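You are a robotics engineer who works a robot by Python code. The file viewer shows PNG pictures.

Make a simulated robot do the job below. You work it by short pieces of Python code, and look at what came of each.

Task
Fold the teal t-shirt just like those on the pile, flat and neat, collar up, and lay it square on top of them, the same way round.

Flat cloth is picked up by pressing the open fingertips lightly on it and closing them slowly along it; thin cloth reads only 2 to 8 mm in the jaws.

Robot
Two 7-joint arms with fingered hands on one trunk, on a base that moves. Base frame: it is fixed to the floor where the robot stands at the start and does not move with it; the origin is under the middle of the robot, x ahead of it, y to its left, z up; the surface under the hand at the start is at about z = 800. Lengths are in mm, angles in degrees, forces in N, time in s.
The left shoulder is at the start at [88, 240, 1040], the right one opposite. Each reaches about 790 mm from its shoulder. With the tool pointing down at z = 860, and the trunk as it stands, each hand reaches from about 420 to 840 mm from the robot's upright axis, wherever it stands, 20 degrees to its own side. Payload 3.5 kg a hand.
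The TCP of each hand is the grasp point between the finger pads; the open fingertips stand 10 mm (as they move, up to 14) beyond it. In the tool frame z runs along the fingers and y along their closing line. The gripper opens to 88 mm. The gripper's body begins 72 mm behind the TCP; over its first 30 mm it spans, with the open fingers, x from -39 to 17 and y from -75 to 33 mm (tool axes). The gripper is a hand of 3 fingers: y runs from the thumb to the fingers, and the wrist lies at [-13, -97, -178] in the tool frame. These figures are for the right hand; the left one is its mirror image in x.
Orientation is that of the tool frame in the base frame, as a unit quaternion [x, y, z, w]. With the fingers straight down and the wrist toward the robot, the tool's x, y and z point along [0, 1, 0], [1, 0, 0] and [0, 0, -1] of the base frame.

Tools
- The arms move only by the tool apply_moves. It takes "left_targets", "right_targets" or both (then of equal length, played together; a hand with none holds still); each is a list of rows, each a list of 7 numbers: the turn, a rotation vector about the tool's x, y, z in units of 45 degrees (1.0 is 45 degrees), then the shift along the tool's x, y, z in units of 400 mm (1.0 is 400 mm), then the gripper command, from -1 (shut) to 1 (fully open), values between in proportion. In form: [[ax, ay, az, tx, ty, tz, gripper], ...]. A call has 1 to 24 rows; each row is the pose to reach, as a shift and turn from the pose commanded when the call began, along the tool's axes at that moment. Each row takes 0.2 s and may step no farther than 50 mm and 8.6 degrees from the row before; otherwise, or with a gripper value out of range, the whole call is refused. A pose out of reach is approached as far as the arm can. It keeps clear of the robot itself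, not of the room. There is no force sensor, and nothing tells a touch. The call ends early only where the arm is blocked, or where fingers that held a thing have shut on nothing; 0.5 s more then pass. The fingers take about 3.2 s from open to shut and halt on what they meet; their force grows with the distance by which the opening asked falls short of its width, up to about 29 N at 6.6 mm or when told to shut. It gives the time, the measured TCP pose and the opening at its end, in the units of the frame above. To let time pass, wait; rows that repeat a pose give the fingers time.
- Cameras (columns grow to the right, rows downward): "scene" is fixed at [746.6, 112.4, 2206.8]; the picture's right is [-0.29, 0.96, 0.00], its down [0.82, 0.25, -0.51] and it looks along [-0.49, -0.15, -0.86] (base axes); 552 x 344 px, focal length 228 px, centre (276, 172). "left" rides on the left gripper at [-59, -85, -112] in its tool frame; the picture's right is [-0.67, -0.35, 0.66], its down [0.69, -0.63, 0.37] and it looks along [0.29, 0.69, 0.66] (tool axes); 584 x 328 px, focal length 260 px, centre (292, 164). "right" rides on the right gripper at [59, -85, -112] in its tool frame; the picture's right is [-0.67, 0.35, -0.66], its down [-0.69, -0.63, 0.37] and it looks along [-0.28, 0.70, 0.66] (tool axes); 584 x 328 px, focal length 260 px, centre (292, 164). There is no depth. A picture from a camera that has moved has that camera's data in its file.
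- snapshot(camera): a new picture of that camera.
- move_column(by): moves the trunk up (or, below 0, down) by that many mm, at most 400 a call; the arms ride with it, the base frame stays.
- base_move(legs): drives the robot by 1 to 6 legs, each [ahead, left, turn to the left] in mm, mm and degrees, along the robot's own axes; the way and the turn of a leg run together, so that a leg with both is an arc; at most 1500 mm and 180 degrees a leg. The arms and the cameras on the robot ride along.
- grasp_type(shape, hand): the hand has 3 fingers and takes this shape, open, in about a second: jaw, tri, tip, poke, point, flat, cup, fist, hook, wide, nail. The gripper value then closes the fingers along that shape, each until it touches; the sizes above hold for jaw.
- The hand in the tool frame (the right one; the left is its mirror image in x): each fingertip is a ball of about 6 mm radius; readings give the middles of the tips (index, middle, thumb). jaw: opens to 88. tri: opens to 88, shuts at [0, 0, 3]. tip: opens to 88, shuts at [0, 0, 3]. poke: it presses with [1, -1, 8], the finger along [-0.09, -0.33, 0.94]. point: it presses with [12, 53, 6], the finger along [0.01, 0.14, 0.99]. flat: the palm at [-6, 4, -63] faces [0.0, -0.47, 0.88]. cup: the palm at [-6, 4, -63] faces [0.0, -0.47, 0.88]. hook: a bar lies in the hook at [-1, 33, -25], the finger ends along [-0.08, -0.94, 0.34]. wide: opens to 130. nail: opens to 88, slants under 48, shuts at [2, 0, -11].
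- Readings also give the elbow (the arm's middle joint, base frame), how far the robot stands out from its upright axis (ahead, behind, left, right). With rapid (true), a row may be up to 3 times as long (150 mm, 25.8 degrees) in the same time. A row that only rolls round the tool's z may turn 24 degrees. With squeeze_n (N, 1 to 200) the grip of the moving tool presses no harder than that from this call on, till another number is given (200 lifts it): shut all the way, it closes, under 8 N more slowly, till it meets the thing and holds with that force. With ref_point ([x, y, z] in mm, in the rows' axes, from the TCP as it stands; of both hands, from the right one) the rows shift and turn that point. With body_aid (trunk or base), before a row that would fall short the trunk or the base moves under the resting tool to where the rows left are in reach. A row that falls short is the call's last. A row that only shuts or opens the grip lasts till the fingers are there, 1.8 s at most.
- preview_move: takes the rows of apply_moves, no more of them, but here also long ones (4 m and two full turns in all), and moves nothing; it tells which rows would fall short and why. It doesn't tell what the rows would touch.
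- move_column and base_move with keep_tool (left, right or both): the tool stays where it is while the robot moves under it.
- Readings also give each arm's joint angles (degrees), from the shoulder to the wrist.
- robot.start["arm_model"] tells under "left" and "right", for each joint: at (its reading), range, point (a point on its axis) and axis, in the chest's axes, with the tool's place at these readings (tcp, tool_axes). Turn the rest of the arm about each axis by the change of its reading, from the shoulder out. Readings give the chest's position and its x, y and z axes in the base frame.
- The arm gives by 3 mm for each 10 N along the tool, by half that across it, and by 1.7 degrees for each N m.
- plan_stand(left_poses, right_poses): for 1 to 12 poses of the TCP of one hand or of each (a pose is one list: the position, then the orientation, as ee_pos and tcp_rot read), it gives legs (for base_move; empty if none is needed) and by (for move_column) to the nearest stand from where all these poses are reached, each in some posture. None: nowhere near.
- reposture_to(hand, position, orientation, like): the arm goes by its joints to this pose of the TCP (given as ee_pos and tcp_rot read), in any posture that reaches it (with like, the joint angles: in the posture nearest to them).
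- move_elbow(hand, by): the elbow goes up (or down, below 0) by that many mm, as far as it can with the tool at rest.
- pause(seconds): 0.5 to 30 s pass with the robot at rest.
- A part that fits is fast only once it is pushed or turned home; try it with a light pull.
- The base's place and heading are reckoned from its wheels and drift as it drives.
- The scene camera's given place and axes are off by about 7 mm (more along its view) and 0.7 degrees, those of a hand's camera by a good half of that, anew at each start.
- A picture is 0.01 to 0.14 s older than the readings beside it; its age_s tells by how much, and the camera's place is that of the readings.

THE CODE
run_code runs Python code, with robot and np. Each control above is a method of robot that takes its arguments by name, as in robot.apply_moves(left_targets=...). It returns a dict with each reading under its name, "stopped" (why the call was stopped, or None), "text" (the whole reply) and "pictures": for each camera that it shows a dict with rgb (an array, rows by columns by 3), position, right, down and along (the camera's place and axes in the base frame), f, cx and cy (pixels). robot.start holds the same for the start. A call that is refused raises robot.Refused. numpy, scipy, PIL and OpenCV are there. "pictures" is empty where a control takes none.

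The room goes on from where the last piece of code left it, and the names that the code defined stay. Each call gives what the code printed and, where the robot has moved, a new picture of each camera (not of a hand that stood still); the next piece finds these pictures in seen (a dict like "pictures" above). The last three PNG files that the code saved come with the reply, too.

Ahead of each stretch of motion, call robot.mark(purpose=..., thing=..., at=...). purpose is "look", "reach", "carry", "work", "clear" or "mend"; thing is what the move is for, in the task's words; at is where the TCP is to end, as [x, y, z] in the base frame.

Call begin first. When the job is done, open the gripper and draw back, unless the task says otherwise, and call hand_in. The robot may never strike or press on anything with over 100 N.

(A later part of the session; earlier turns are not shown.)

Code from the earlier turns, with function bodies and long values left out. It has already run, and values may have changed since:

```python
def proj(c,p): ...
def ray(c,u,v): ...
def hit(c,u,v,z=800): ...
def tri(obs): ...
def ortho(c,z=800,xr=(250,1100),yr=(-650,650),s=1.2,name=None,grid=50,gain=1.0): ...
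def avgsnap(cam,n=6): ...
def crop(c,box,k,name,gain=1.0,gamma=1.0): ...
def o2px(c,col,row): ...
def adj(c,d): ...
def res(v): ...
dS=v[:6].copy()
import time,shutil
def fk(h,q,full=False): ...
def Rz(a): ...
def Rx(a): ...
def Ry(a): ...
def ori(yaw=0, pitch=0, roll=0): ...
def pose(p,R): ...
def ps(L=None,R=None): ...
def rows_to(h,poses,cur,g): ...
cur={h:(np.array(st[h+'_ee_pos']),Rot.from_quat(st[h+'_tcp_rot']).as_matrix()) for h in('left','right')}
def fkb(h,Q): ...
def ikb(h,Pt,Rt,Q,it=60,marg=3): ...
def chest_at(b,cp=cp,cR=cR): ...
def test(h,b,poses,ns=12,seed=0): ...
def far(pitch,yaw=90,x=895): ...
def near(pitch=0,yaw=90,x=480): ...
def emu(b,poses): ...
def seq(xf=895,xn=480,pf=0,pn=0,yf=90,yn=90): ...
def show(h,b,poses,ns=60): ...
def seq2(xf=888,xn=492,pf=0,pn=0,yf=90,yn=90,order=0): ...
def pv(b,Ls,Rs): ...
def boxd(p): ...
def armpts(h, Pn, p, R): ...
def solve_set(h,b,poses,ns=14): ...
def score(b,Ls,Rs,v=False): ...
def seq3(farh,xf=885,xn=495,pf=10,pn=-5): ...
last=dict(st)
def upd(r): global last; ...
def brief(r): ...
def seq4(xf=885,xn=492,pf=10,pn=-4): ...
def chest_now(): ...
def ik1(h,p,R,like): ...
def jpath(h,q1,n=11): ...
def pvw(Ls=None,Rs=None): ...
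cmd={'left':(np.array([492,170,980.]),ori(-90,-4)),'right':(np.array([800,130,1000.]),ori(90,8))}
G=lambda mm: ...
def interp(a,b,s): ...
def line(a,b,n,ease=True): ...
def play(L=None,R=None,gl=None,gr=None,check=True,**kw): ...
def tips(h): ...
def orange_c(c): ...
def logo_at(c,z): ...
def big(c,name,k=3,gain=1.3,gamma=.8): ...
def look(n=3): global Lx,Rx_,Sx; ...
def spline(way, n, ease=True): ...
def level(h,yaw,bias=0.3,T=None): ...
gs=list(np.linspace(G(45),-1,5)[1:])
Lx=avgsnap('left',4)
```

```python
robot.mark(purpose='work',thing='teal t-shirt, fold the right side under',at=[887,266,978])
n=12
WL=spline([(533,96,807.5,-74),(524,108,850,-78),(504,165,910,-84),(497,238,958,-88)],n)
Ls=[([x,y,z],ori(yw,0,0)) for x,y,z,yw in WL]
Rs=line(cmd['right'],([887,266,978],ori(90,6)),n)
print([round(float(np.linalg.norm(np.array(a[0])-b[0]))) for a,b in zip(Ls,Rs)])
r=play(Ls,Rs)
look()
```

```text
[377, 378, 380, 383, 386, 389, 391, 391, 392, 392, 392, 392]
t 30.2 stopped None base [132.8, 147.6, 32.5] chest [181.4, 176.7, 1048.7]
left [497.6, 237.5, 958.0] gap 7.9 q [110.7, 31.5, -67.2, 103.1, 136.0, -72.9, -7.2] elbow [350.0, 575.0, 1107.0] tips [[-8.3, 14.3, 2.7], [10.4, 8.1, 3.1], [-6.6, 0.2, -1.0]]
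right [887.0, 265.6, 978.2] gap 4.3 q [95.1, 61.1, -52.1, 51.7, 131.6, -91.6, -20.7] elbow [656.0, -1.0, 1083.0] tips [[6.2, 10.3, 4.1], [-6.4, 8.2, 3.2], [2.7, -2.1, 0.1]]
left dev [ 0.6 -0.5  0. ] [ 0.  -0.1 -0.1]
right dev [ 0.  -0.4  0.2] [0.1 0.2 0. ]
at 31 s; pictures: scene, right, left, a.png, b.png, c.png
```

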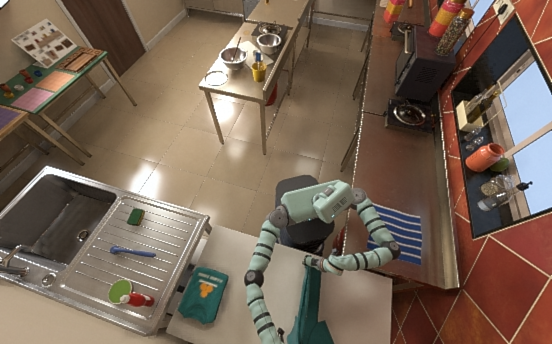

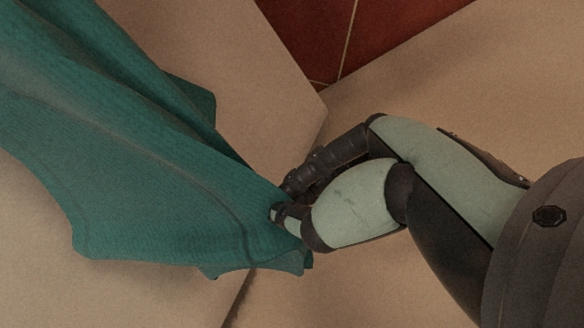

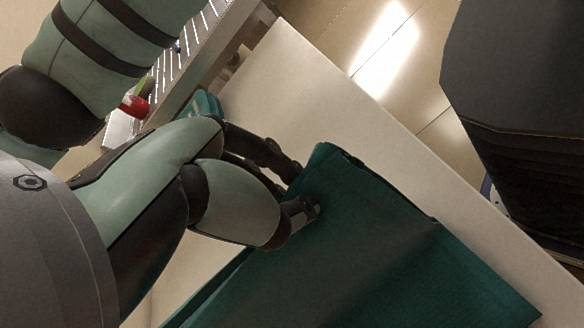

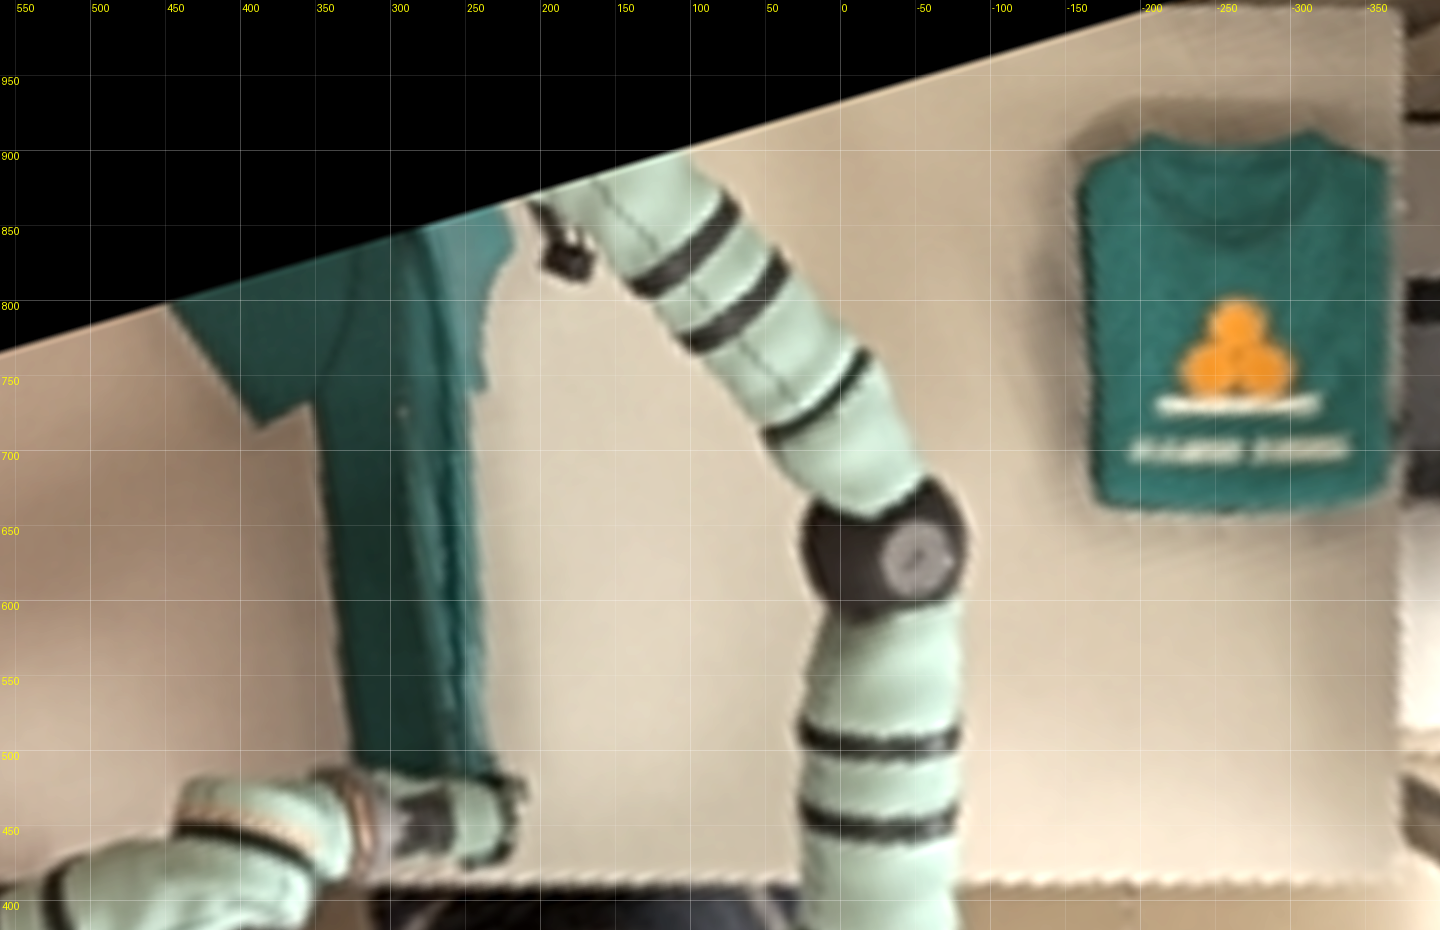

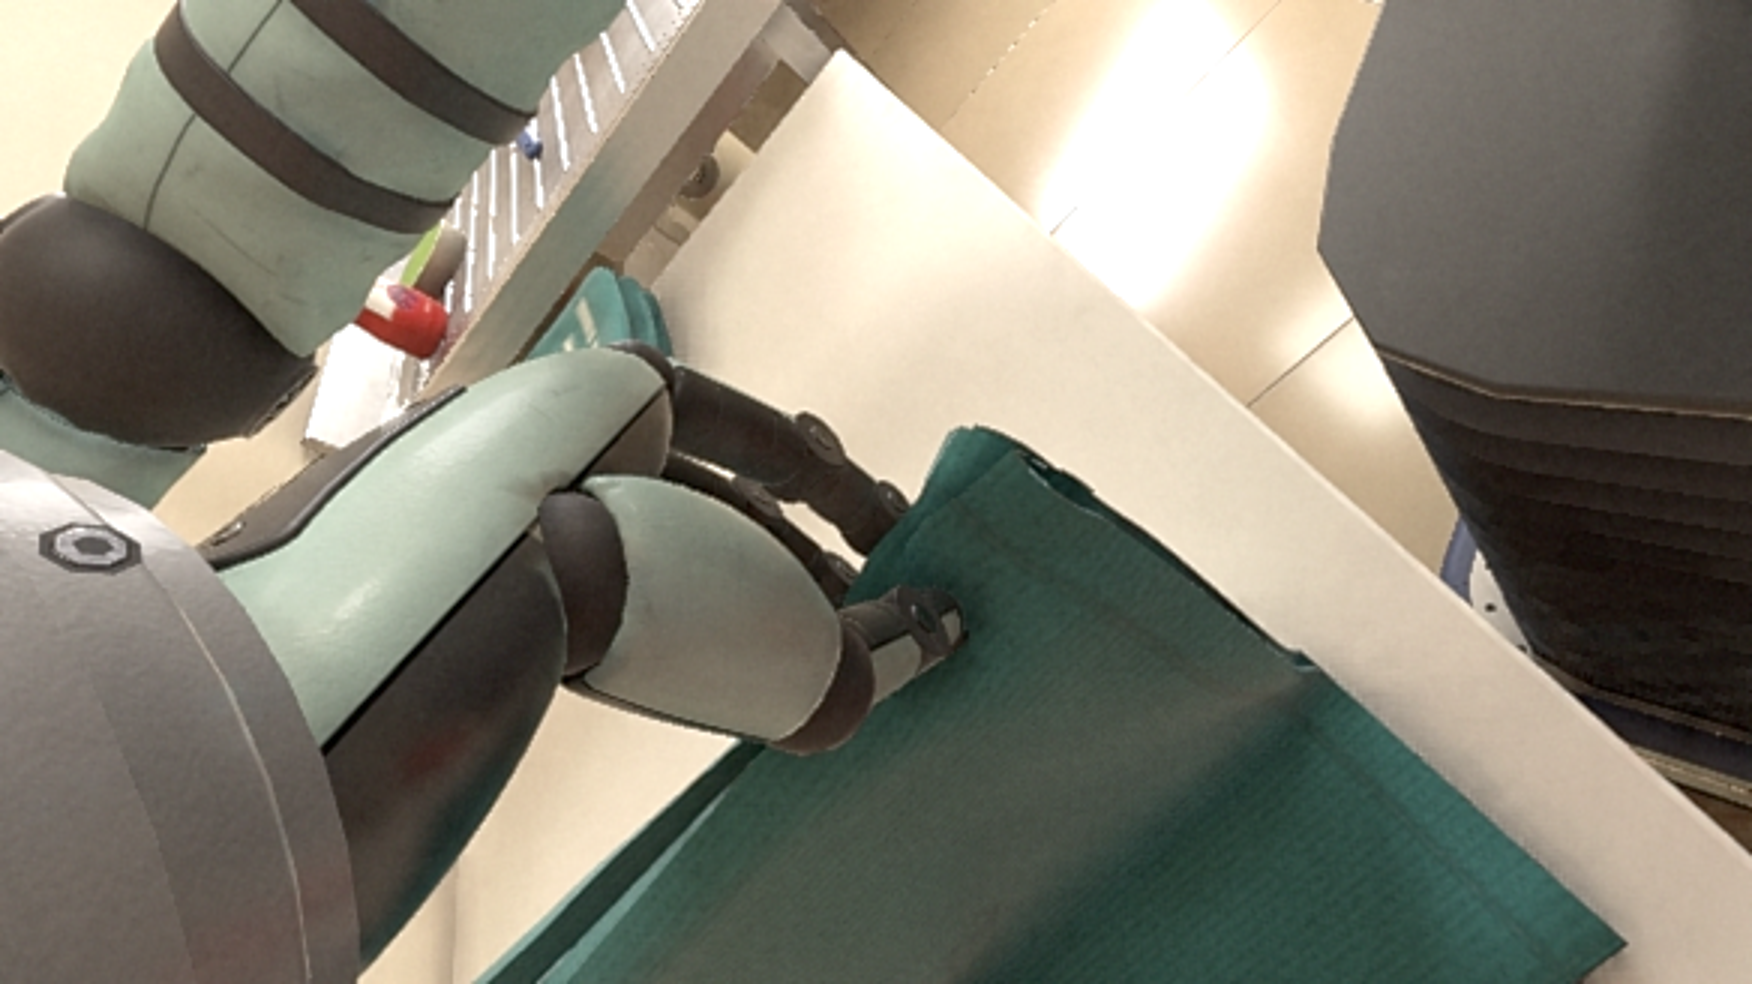

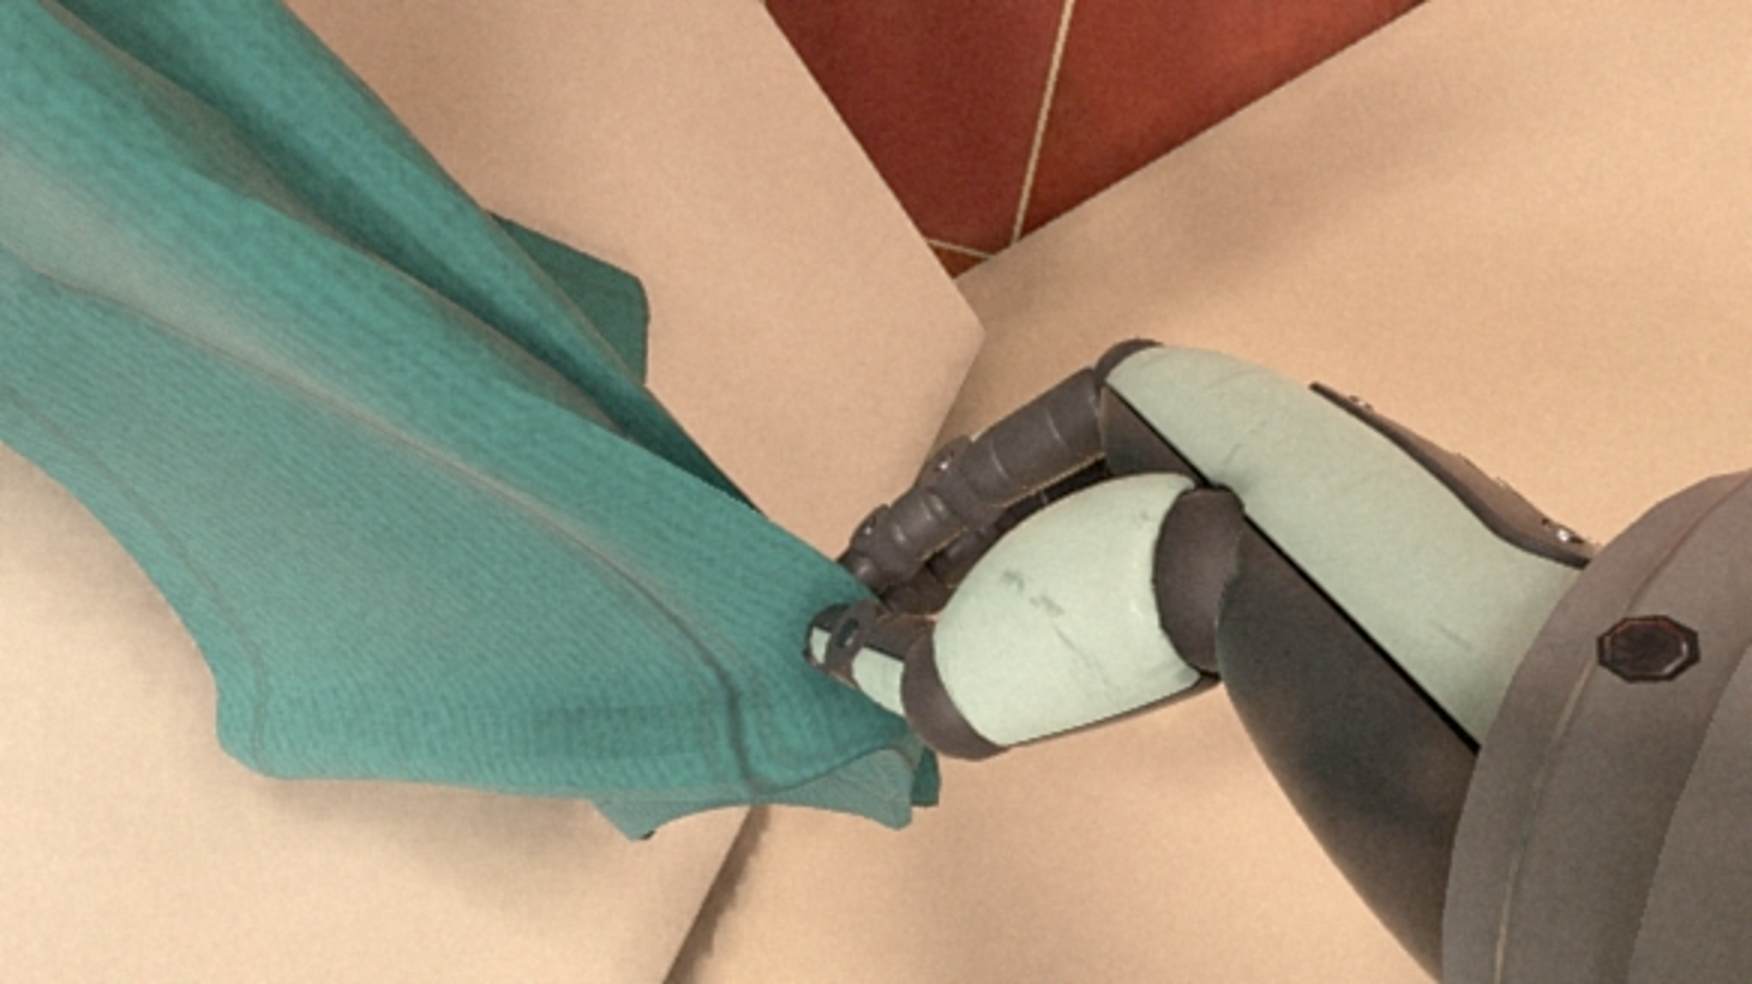

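```python
def both(WLw,WRw,n,ease=True,yl=-88,pr=6):
    A=spline(WLw,n,ease); Bq=spline(WRw,n,ease)
    Ls=[([x,y,z],ori(yl,0,ro)) for x,y,z,ro in A]; Rs=[([x,y,z],ori(90,pr,ro)) for x,y,z,ro in Bq]
    print('span',[round(float(np.linalg.norm(np.array(a[0])-b[0]))) for a,b in zip(Ls,Rs)])
    return Ls,Rs
Ls,Rs=both([(497,238,958,0),(497,225,936,13),(496,185,905,20)],[(887,266,978,0),(887,258,950,16),(887,205,920,25)],9)
robot.mark(purpose='work',thing='teal t-shirt, fold the right side under',at=[887,205,920])
r=play(Ls,Rs)
look()
```

```text
span [392, 392, 392, 392, 392, 392, 392, 392, 392]
t 32.7 stopped None base [132.8, 147.6, 32.5] chest [181.5, 175.2, 1048.7]
left [496.1, 184.1, 904.6] gap 6.6 q [122.8, 14.4, -78.7, 94.5, 130.8, -77.8, 5.0] elbow [388.0, 477.0, 1138.0] tips [[-7.2, 12.9, 2.9], [10.8, 7.2, 2.4], [-4.6, -0.5, -0.6]]
right [886.5, 203.1, 919.7] gap 4.0 q [63.2, 72.2, -32.0, 66.5, 145.8, -68.6, -46.4] elbow [631.0, -108.0, 1009.0] tips [[6.2, 10.3, 4.1], [-6.7, 6.9, 3.6], [2.7, -2.1, 0.1]]
left dev [ 0.1 -0.9 -0.4] [ 0.   0.3 -0.1]
right dev [-0.5 -1.9 -0.3] [-0.1 -0.3 -0.2]
at 33 s; pictures: scene, right, left, a.png, b.png, c.png
```

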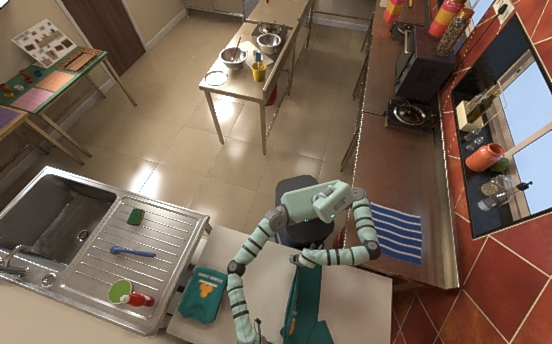

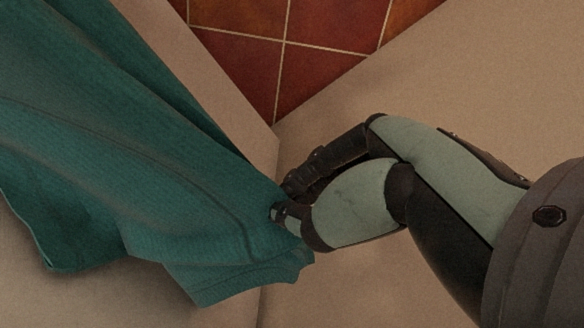

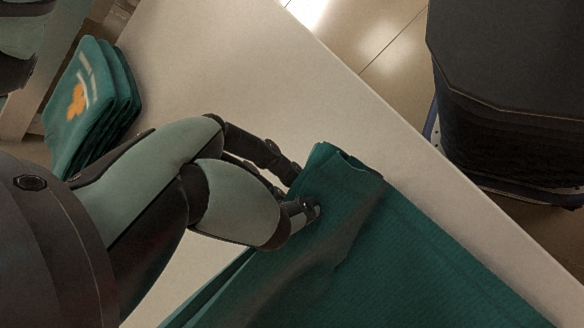

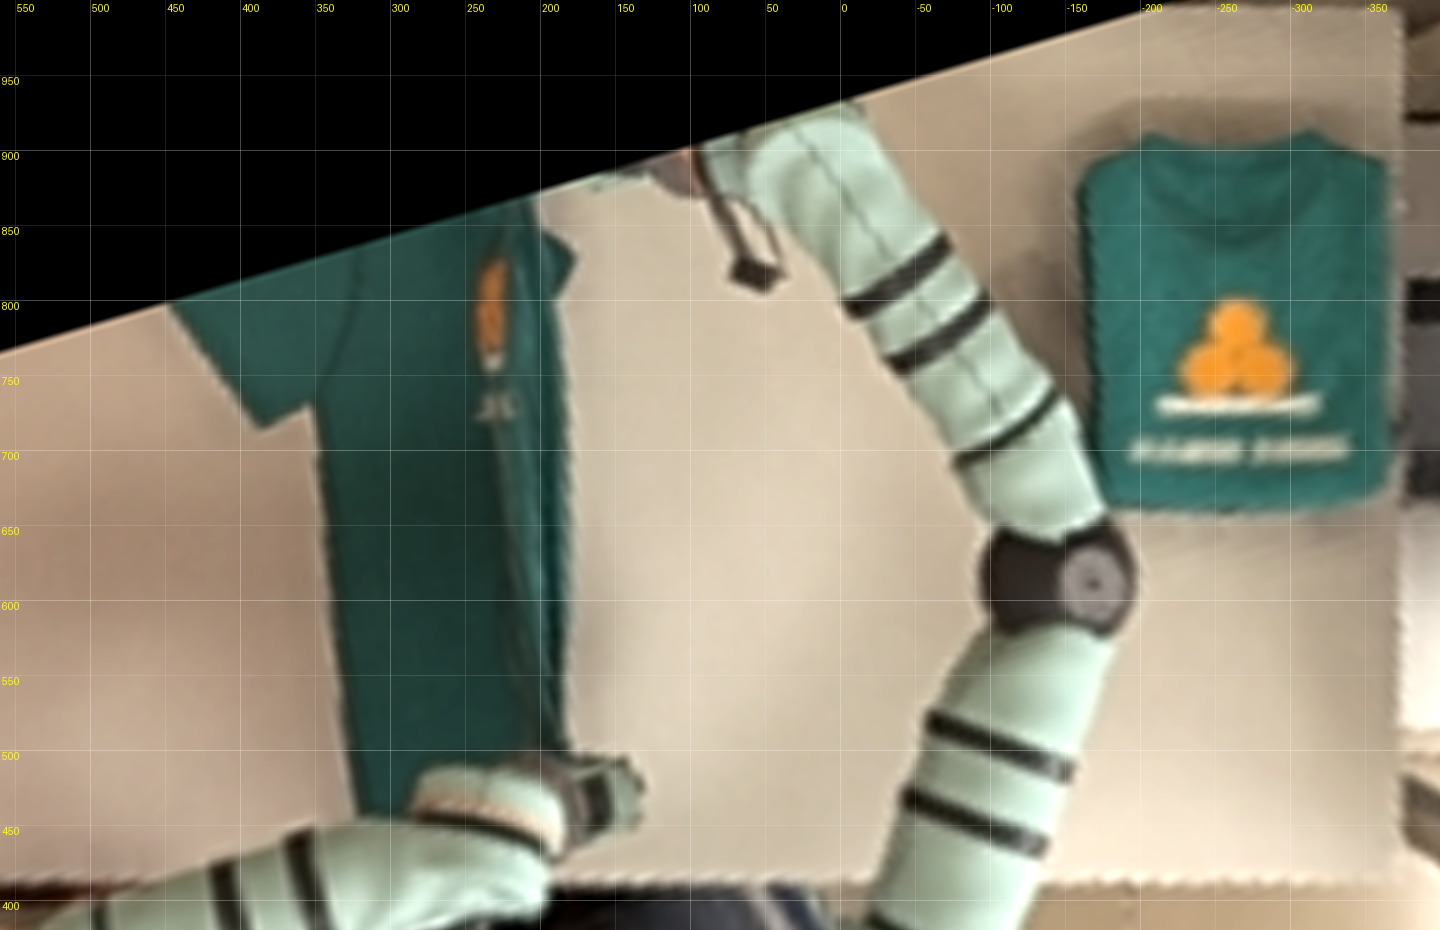

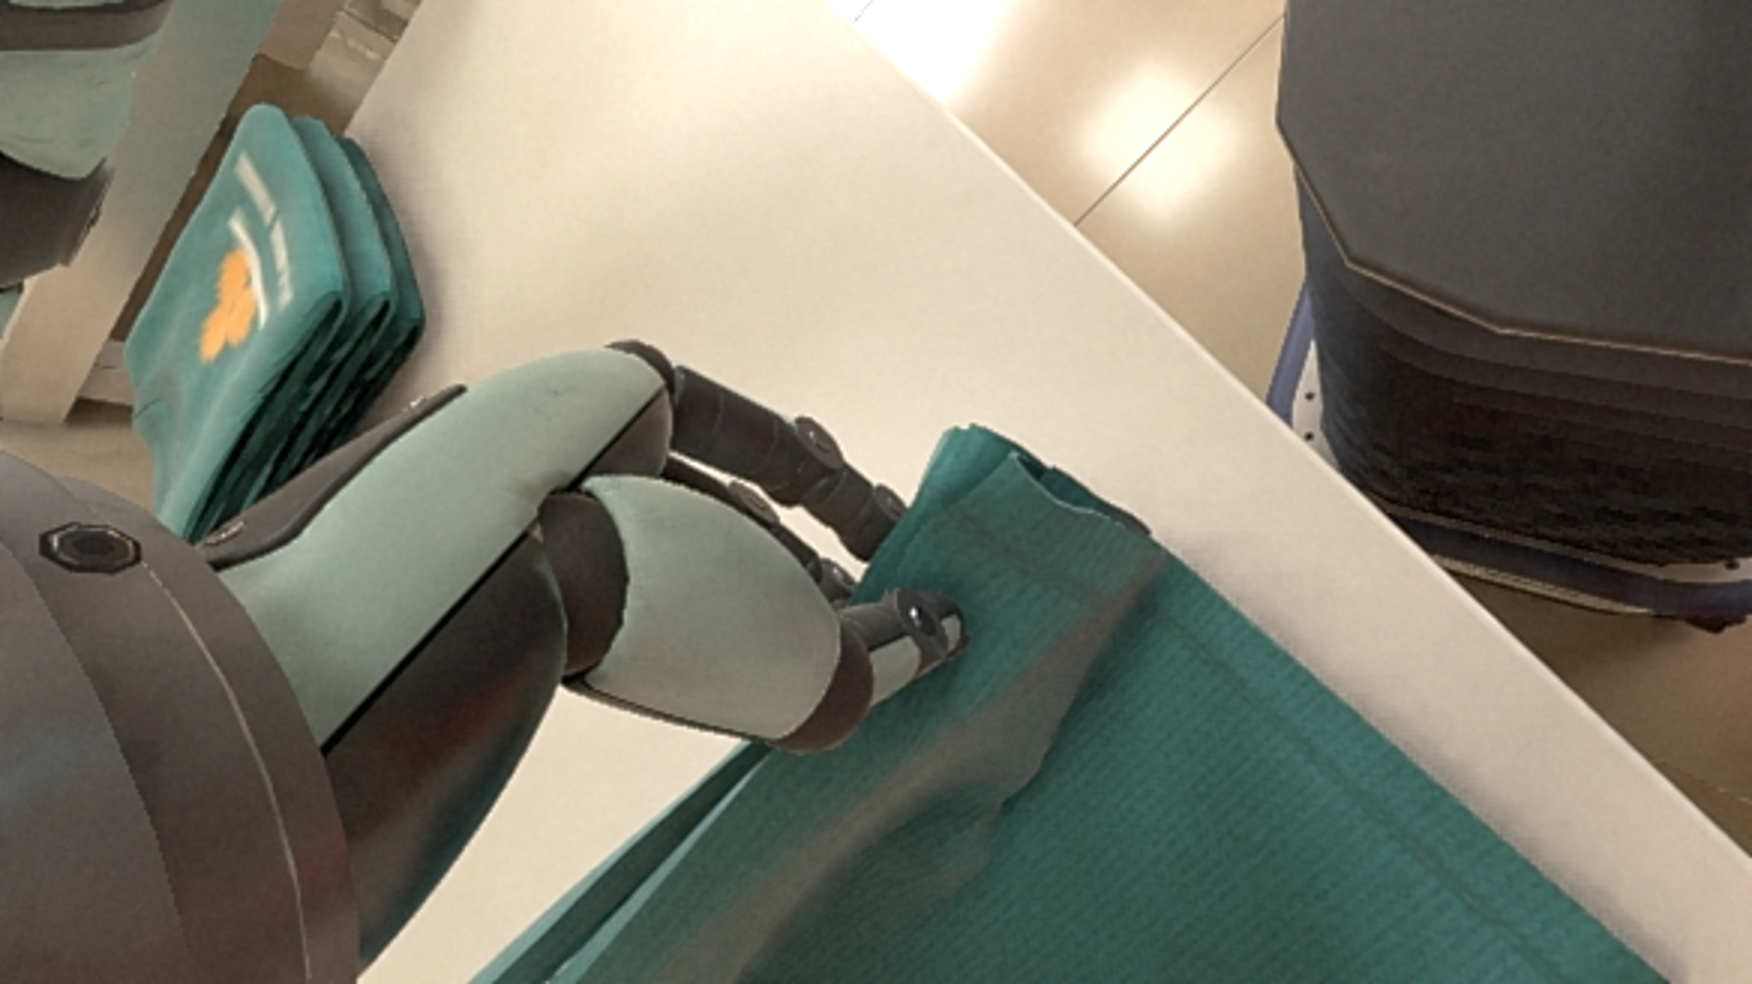

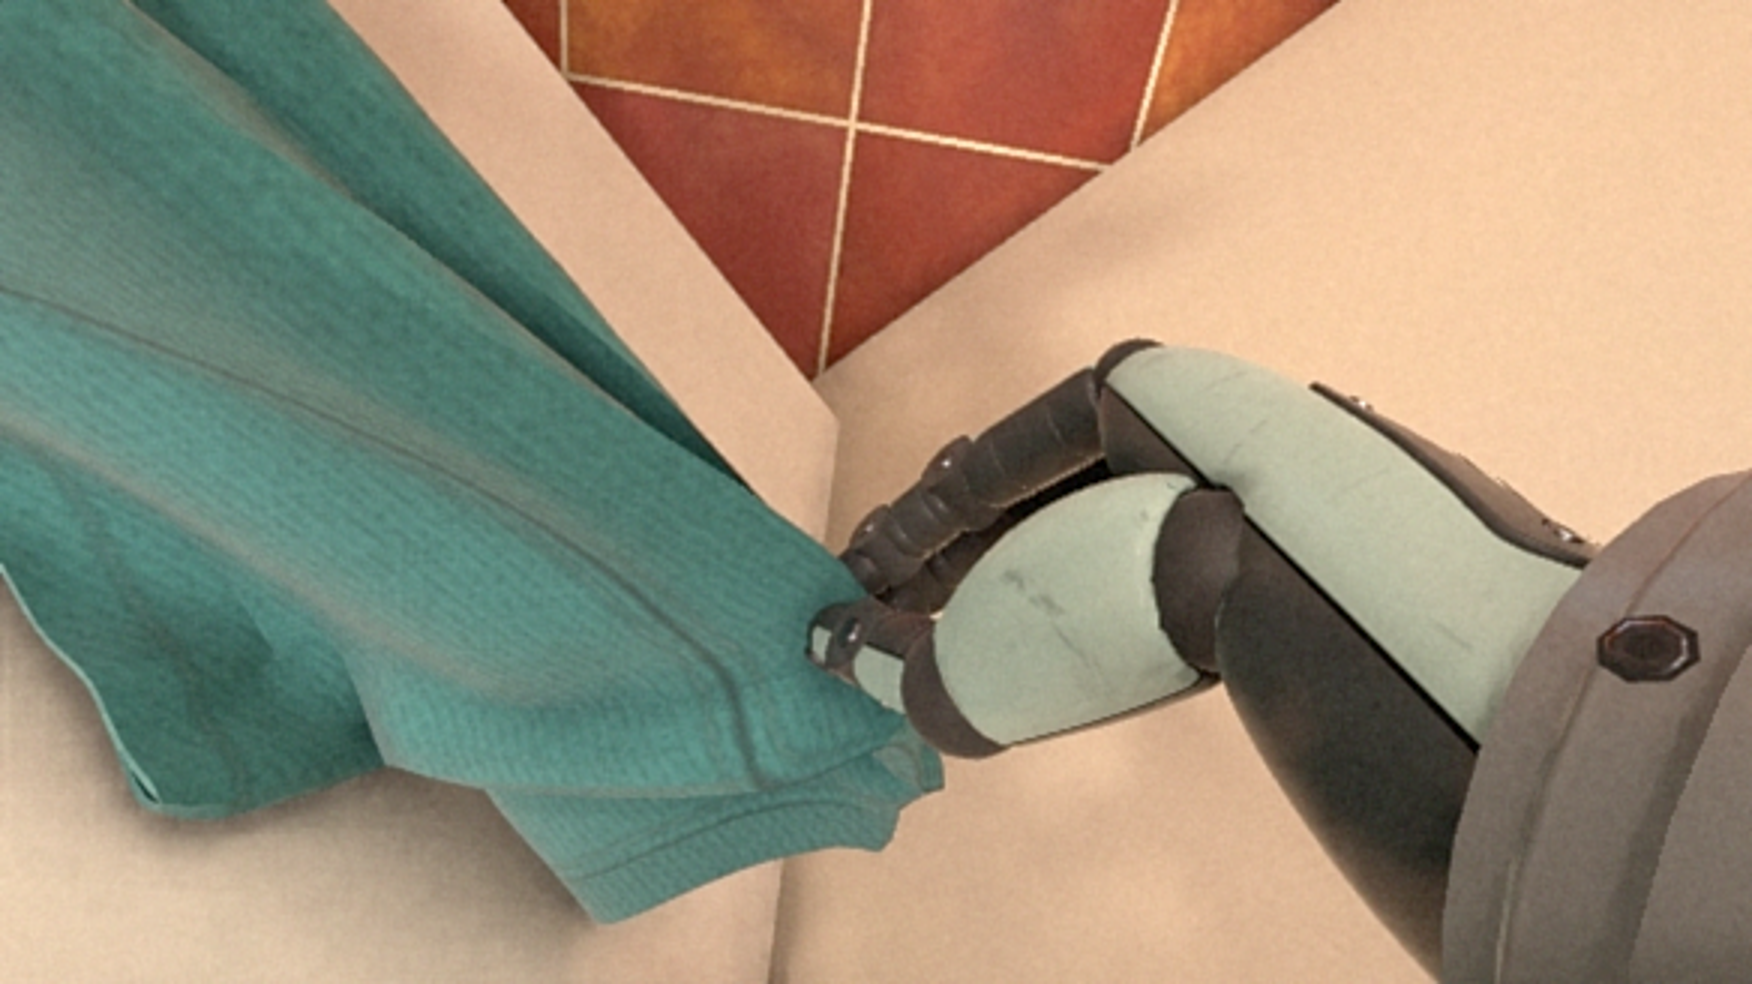

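```python
robot.mark(purpose='mend',thing='teal t-shirt, trail the sleeve tip under',at=[887,110,942])
Ls,Rs=both([(496,185,905,20),(496,172,918,22)],[(887,205,920,25),(887,190,942,30)],3)
r=play(Ls,Rs)
def base_world(dx,dy,dth=0,**kw):
    th=np.radians(last['robot x, y, heading'][2]+dth/2); k=1 if dth==0 else np.radians(dth/2)/np.sin(np.radians(dth/2))
    leg=[float(k*(dx*np.cos(th)+dy*np.sin(th))),float(k*(-dx*np.sin(th)+dy*np.cos(th))),float(dth)]
    b0=np.array(last['robot x, y, heading']); r=upd(robot.base_move(legs=[leg],**kw)); b1=np.array(last['robot x, y, heading'])
    Rd=Rz(b1[2]-b0[2])
    for h in cmd:
        if kw.get('keep_tool') in (h,'both'): continue
        cmd[h]=(Rd@(cmd[h][0]-[b0[0],b0[1],0])+[b1[0],b1[1],0],Rd@cmd[h][1])
    brief(r); print({h:(cur[h][0]-cmd[h][0]).round(1) for h in cmd}); return r
big(avgsnap('right',3),'d.png',gain=1.6)
```

```text
span [392, 392, 392]
t 34.4 stopped None base [132.8, 147.6, 32.5] chest [181.6, 175.3, 1048.3]
left [496.7, 170.8, 918.0] gap 6.6 q [126.3, 11.9, -78.2, 91.6, 133.3, -80.0, 6.3] elbow [389.0, 458.0, 1151.0] tips [[-7.2, 12.9, 2.9], [10.8, 7.2, 2.4], [-4.6, -0.5, -0.6]]
right [886.7, 188.6, 940.9] gap 4.0 q [58.5, 71.6, -22.3, 66.3, 147.9, -71.9, -46.4] elbow [625.0, -117.0, 998.0] tips [[6.2, 10.3, 4.1], [-6.7, 6.9, 3.6], [2.7, -2.1, 0.1]]
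left dev [ 0.7 -1.2  0. ] [ 0.  -0.3 -0.2]
right dev [-0.3 -1.4 -1.1] [ 0.2 -0.  -0.1]
at 35 s; pictures: scene, right, left, d.png
```

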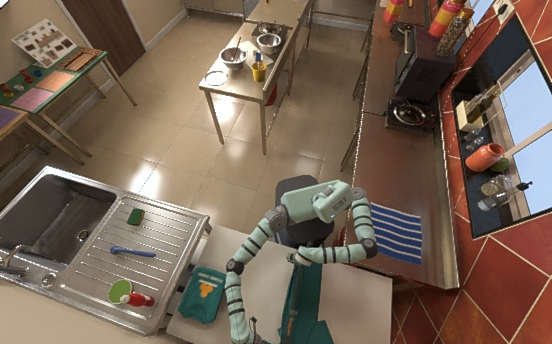

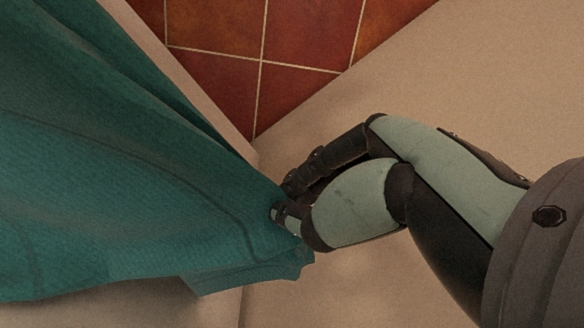

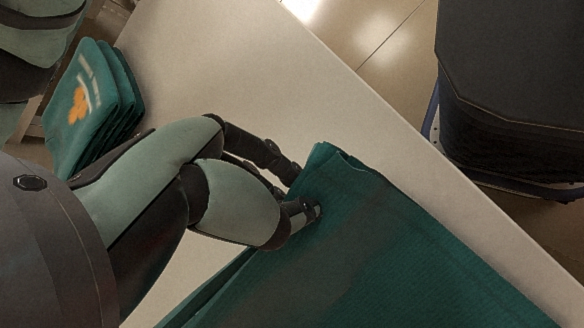

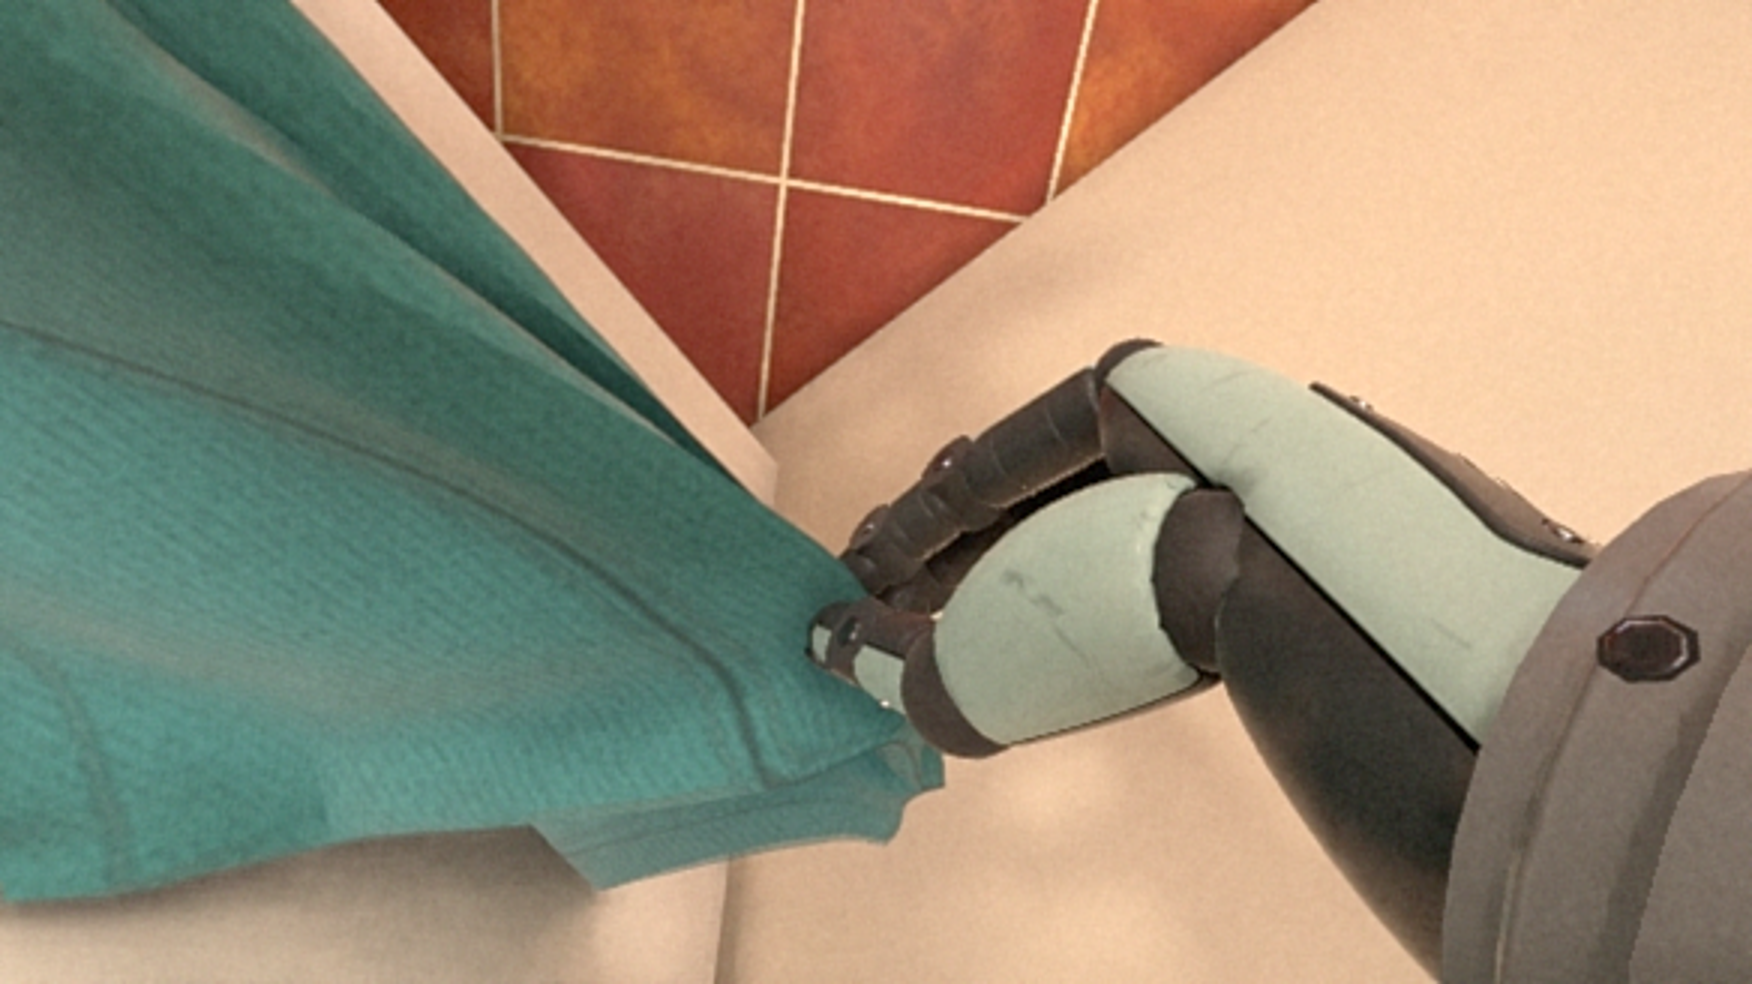

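```python
Rx_=avgsnap('right',3); Sx=adj(avgsnap('scene',6),dS)
for z in (803,810,820): print(z,hit(Rx_,1,299,z),hit(Rx_,45,294,z),hit(Rx_,110,279,z))
ortho(Sx,z=803,xr=(600,920),yr=(50,400),s=4,name='a.png',gain=1.8)
```

```text
803 [823.56 167.12 803.  ] [837.75 179.12 803.  ] [863.08 207.69 803.  ]
810 [823.26 163.19 810.  ] [836.93 174.75 810.  ] [861.31 202.25 810.  ]
820 [822.83 157.57 820.  ] [835.74 168.49 820.  ] [858.77 194.47 820.  ]
at 35 s; pictures: a.png
```

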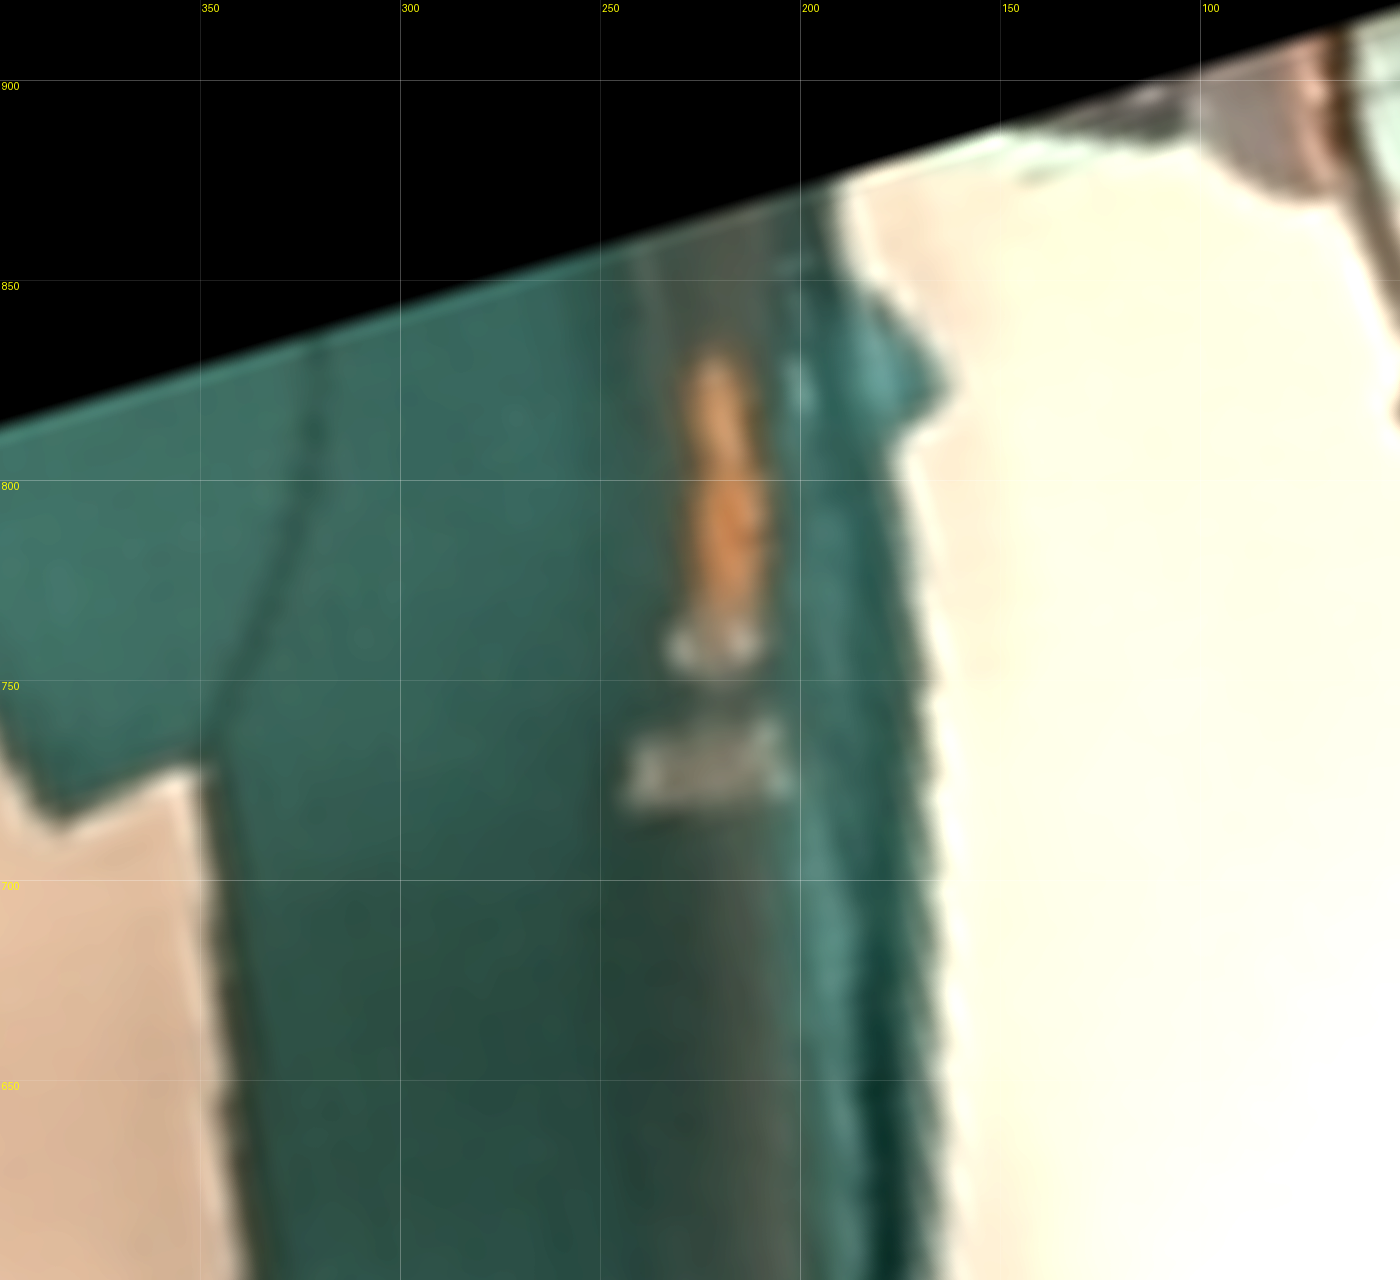

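```python
def sim2d(path,T,cs,mus,L=160.,taper=True,flare=0.,curl=0.,N=20,dt=2.5e-4,rec=10):
    # flap hanging from the hand; u: outward positive. path(t)->(u,z,tilt inward deg)
    g=9810.; n=len(cs); ds=L/N; s=np.arange(N+1)*ds
    w=np.clip((L-s+8)/90,0,1) if taper else np.ones(N+1)
    m=w*ds; B=g*np.array(cs)[:,None]**3*w[None,1:-1]; mu=np.array(mus)[:,None]
    k0=np.where(s[1:-1]>L-35,curl/35*ds,0)
    u,z,a=path(0); X=np.zeros((n,N+1,2)); X[...,0]=u; X[...,1]=z-s
    low=np.minimum(X[...,1],0); X[...,0]-=low; X[...,1]-=low
    V=np.zeros_like(X); out=[]; ks=.25*m.min()/dt**2*np.minimum(m[1:],m[:-1])/m.min()
    for i in range(int((T+.8)/dt)):
        t=max(i*dt-.8,0); u,z,a=path(t); a=np.radians(flare-a)
        X[:,0]=[u,z]; X[:,1]=[u+ds*np.sin(a),z-ds*np.cos(a)]
        E=np.diff(X,axis=1); l=np.linalg.norm(E,axis=-1); e=E/l[...,None]; nn=np.stack([-e[...,1],e[...,0]],-1)/l[...,None]
        dV=np.diff(V,axis=1); Ft=(ks*(l-ds)+ks*dt*.5*(dV*e).sum(-1))[...,None]*e
        th=np.arctan2(e[:,:-1,0]*e[:,1:,1]-e[:,:-1,1]*e[:,1:,0],(e[:,:-1]*e[:,1:]).sum(-1)); om=(dV*nn).sum(-1)
        M=B/ds*(th-k0+.002*np.diff(om,axis=1)); Q=np.zeros((n,N)); Q[:,:-1]+=M; Q[:,1:]-=M
        Fe=Q[...,None]*nn-Ft; Fo=np.zeros_like(X); Fo[:,1:]+=Fe; Fo[:,:-1]-=Fe
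        V+=dt*(Fo/m[None,:,None]+[0,-g]); V*=1-dt*(8 if t==0 else 1.)
        pen=np.maximum(-(X[...,1]+dt*V[...,1]),0)/dt; V[...,1]+=pen; V[...,0]-=np.clip(V[...,0],-mu*pen,mu*pen)
        X+=dt*V
    return X
def mkpath(W):
    W=np.array(W,float); tt=np.arange(0,W[-1,0]+1,.005); Y=np.stack([np.interp(tt,W[:,0],W[:,k]) for k in (1,2,3)],1)
    from scipy.ndimage import gaussian_filter1d
    Y=gaussian_filter1d(np.r_[np.tile(Y[0],(50,1)),Y],16,axis=0,mode='nearest')
    return lambda t: Y[min(int(t/.005),len(Y)-2)]+(t/.005%1)*(Y[min(int(t/.005),len(Y)-2)+1]-Y[min(int(t/.005),len(Y)-2)])
cs,mus=np.meshgrid([12,18,25],[.3,.5,.8]); cs=cs.ravel(); mus=mus.ravel()
def rep(name,W,**k):
    X=sim2d(mkpath(W),W[-1][0]+.6,cs,mus,**k); d=X[:,-1]-X[:,-3]
    print(name,'tip-hand',(X[:,-1,0]-X[:,0,0]).round(),'dir',np.sign(d[:,0]))
t=time.time()
rep('as done',[(0,0,175,0),(.6,8,147,16),(1.8,61,117,25)],flare=35,curl=.3)
rep('drag h141',[(0,0,141,25),(1.2,80,141,25)],flare=35,curl=.3)
rep('drag h120',[(0,0,120,25),(1.2,120,120,25)],flare=35,curl=.3)
rep('drag rise',[(0,0,141,25),(.6,40,153,25),(1.4,100,130,25)],flare=35,curl=.3)
rep('fast h141',[(0,0,141,25),(.2,45,141,25),(.4,90,125,25)],flare=35,curl=.3)
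print(time.time()-t)
```

```text
as done tip-hand [-42.  14.  59. -65. -60. -58. -66. -59. -55.] dir [-1.  1.  1. -1. -1. -1. -1. -1. -1.]
drag h141 tip-hand [-36.  38.  43. -35. -45. -36. -39. -47. -38.] dir [-1.  1.  1. -1. -1. -1. -1. -1. -1.]
drag h120 tip-hand [-51. -63.  56. -56. -66. -64. -61. -69. -67.] dir [-1. -1.  1. -1. -1. -1. -1. -1. -1.]
drag rise tip-hand [ -3.  42.  50. -53. -57. -60. -56. -60. -62.] dir [ 1.  1.  1. -1. -1. -1. -1. -1. -1.]
fast h141 tip-hand [-28. -36. -41. -33. -36. -40. -39. -41. -42.] dir [-1. -1. -1. -1. -1. -1. -1. -1. -1.]
5.426246881484985
at 35 s; pictures: none, as the robot has not moved
```

```python
cs,mus=np.meshgrid([12,18,25],[.2,.3,.45]); cs=cs.ravel(); mus=mus.ravel()
def rep(name,W,**k):
    X=sim2d(mkpath(W),W[-1][0]+.5,cs,mus,**k)
    print(name,'tip-hand',(X[:,-1,0]-X[:,0,0]).round(),'minu',(X[...,0].min(1)-X[:,0,0]).round()[[2,5]])
paths={
'A':[(0,0,139,30),(.2,45,139,30),(.4,88,118,30),(.6,120,75,30),(.8,150,42,30),(1.0,175,28,30)],
'B':[(0,0,139,30),(.2,48,135,30),(.4,85,100,30),(.6,110,58,30),(.8,150,38,30),(1.0,185,28,30)],
'C':[(0,0,139,30),(.2,75,130,30),(.4,135,60,30),(.6,185,30,30)],
'D':[(0,0,139,30),(.2,48,139,30),(.4,70,95,30),(.8,85,55,30),(1.0,132,40,30),(1.2,180,28,30)],
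}
for k,W in paths.items():
    rep(k+' sleeve',W,flare=35,curl=.5)
    rep(k+' flap35',W,flare=35,L=56,N=7,taper=False)
    rep(k+' flap60',W,flare=60,L=56,N=7,taper=False)
```

```text
A sleeve tip-hand [-137. -146.  144. -140. -146. -146. -143. -147. -147.] minu [   0. -146.]
A flap35 tip-hand [-39. -41. -42. -39. -39. -42. -38. -39. -42.] minu [-42. -42.]
A flap60 tip-hand [-36. -37. -38. -35. -37. -38. -35. -37. -37.] minu [-38. -38.]
B sleeve tip-hand [-146. -146.   46. -147. -147. -146. -148. -147. -147.] minu [ -45. -146.]
B flap35 tip-hand [-40. -41. -42. -40. -41. -42. -41. -41. -42.] minu [-42. -42.]
B flap60 tip-hand [-37. -37. -38. -37. -38. -39. -38. -38. -39.] minu [-38. -39.]
C sleeve tip-hand [-138. -145. -145. -144. -145. -145. -146. -146. -146.] minu [-145. -145.]
C flap35 tip-hand [-37. -39. -41. -38. -39. -41. -39. -40. -41.] minu [-41. -41.]
C flap60 tip-hand [-34. -36. -38. -35. -36. -38. -35. -37. -36.] minu [-38. -38.]
D sleeve tip-hand [-145. -146.   38. -147. -147. -146. -148. -147. -147.] minu [ -49. -146.]
D flap35 tip-hand [-39. -41. -42. -40. -41. -42. -41. -41. -42.] minu [-42. -42.]
D flap60 tip-hand [-37. -38. -38. -37. -38. -39. -38. -38. -39.] minu [-38. -39.]
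at 35 s; pictures: none, as the robot has not moved
```

```python
robot.mark(purpose='work',thing='teal t-shirt, fold the right side under',at=[887,-8,831])
r=base_world(0,-90,keep_tool='both')
Ls=[([x,y,z],ori(-88,0,ro)) for x,y,z,ro in [(499,128,910,22),(498,84,862,20),(497,44,838,17),(497,14,828,15),(497,14,828,15)]]
Rs=[([887,y,z],ori(90,6,ro)) for y,z,ro in [(128,937,30),(72,873,28),(26,843,26),(-8,831,25),(-8,831,25)]]
print([round(float(np.linalg.norm(np.array(a[0])-b[0]))) for a,b in zip(Ls,Rs)])
print(pvw(Ls,Rs))
```

```text
t 37.4 stopped None base [132.3, 54.6, 32.5] chest [181.3, 87.1, 1047.8]
left [496.0, 172.8, 917.3] gap 6.6 q [121.5, 26.5, -79.3, 101.3, 134.1, -81.6, 0.9] elbow [363.0, 445.0, 1149.0] tips [[-7.2, 12.9, 2.9], [10.8, 7.2, 2.4], [-4.6, -0.5, -0.6]]
right [885.9, 189.8, 941.8] gap 4.0 q [68.9, 62.2, -28.6, 63.4, 136.9, -66.2, -41.9] elbow [645.0, -147.0, 993.0] tips [[6.2, 10.3, 4.1], [-6.7, 6.9, 3.6], [2.7, -2.1, 0.1]]
{'left': array([ 0. ,  0.8, -0.7]), 'right': array([-1.1, -0.2, -0.2])}
[389, 389, 390, 391, 391]
['every row is in reach']
at 38 s; pictures: scene
```

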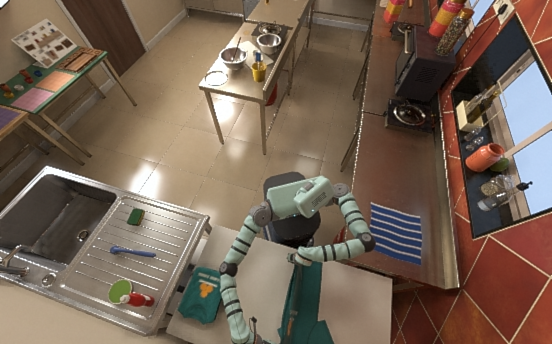

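```python
r=play(Ls,Rs,rapid=True)
look()
```

```text
t 40.0 stopped None base [132.2, 54.8, 32.5] chest [181.3, 85.1, 1048.1]
left [496.8, 14.5, 827.1] gap 6.5 q [113.2, -1.1, -79.4, 84.8, 116.2, -72.7, 7.1] elbow [407.0, 330.0, 1062.0] tips [[-7.2, 12.9, 2.9], [10.8, 7.2, 2.4], [-4.6, -0.5, -0.6]]
right [885.7, -9.3, 830.4] gap 0.4 q [40.0, 66.5, -4.3, 59.4, 145.2, -85.3, -55.5] elbow [594.0, -236.0, 941.0] tips [[5.5, 10.7, 4.3], [-9.9, 0.4, 0.6], [3.3, -0.7, 0.5]]
left dev [-0.2  0.5 -0.9] [ 0.5  0.2 -0. ]
right dev [-1.3 -1.3 -0.6] [ 0.2 -0.2 -0.3]
at 40 s; pictures: scene, right, left, a.png, b.png, c.png
```

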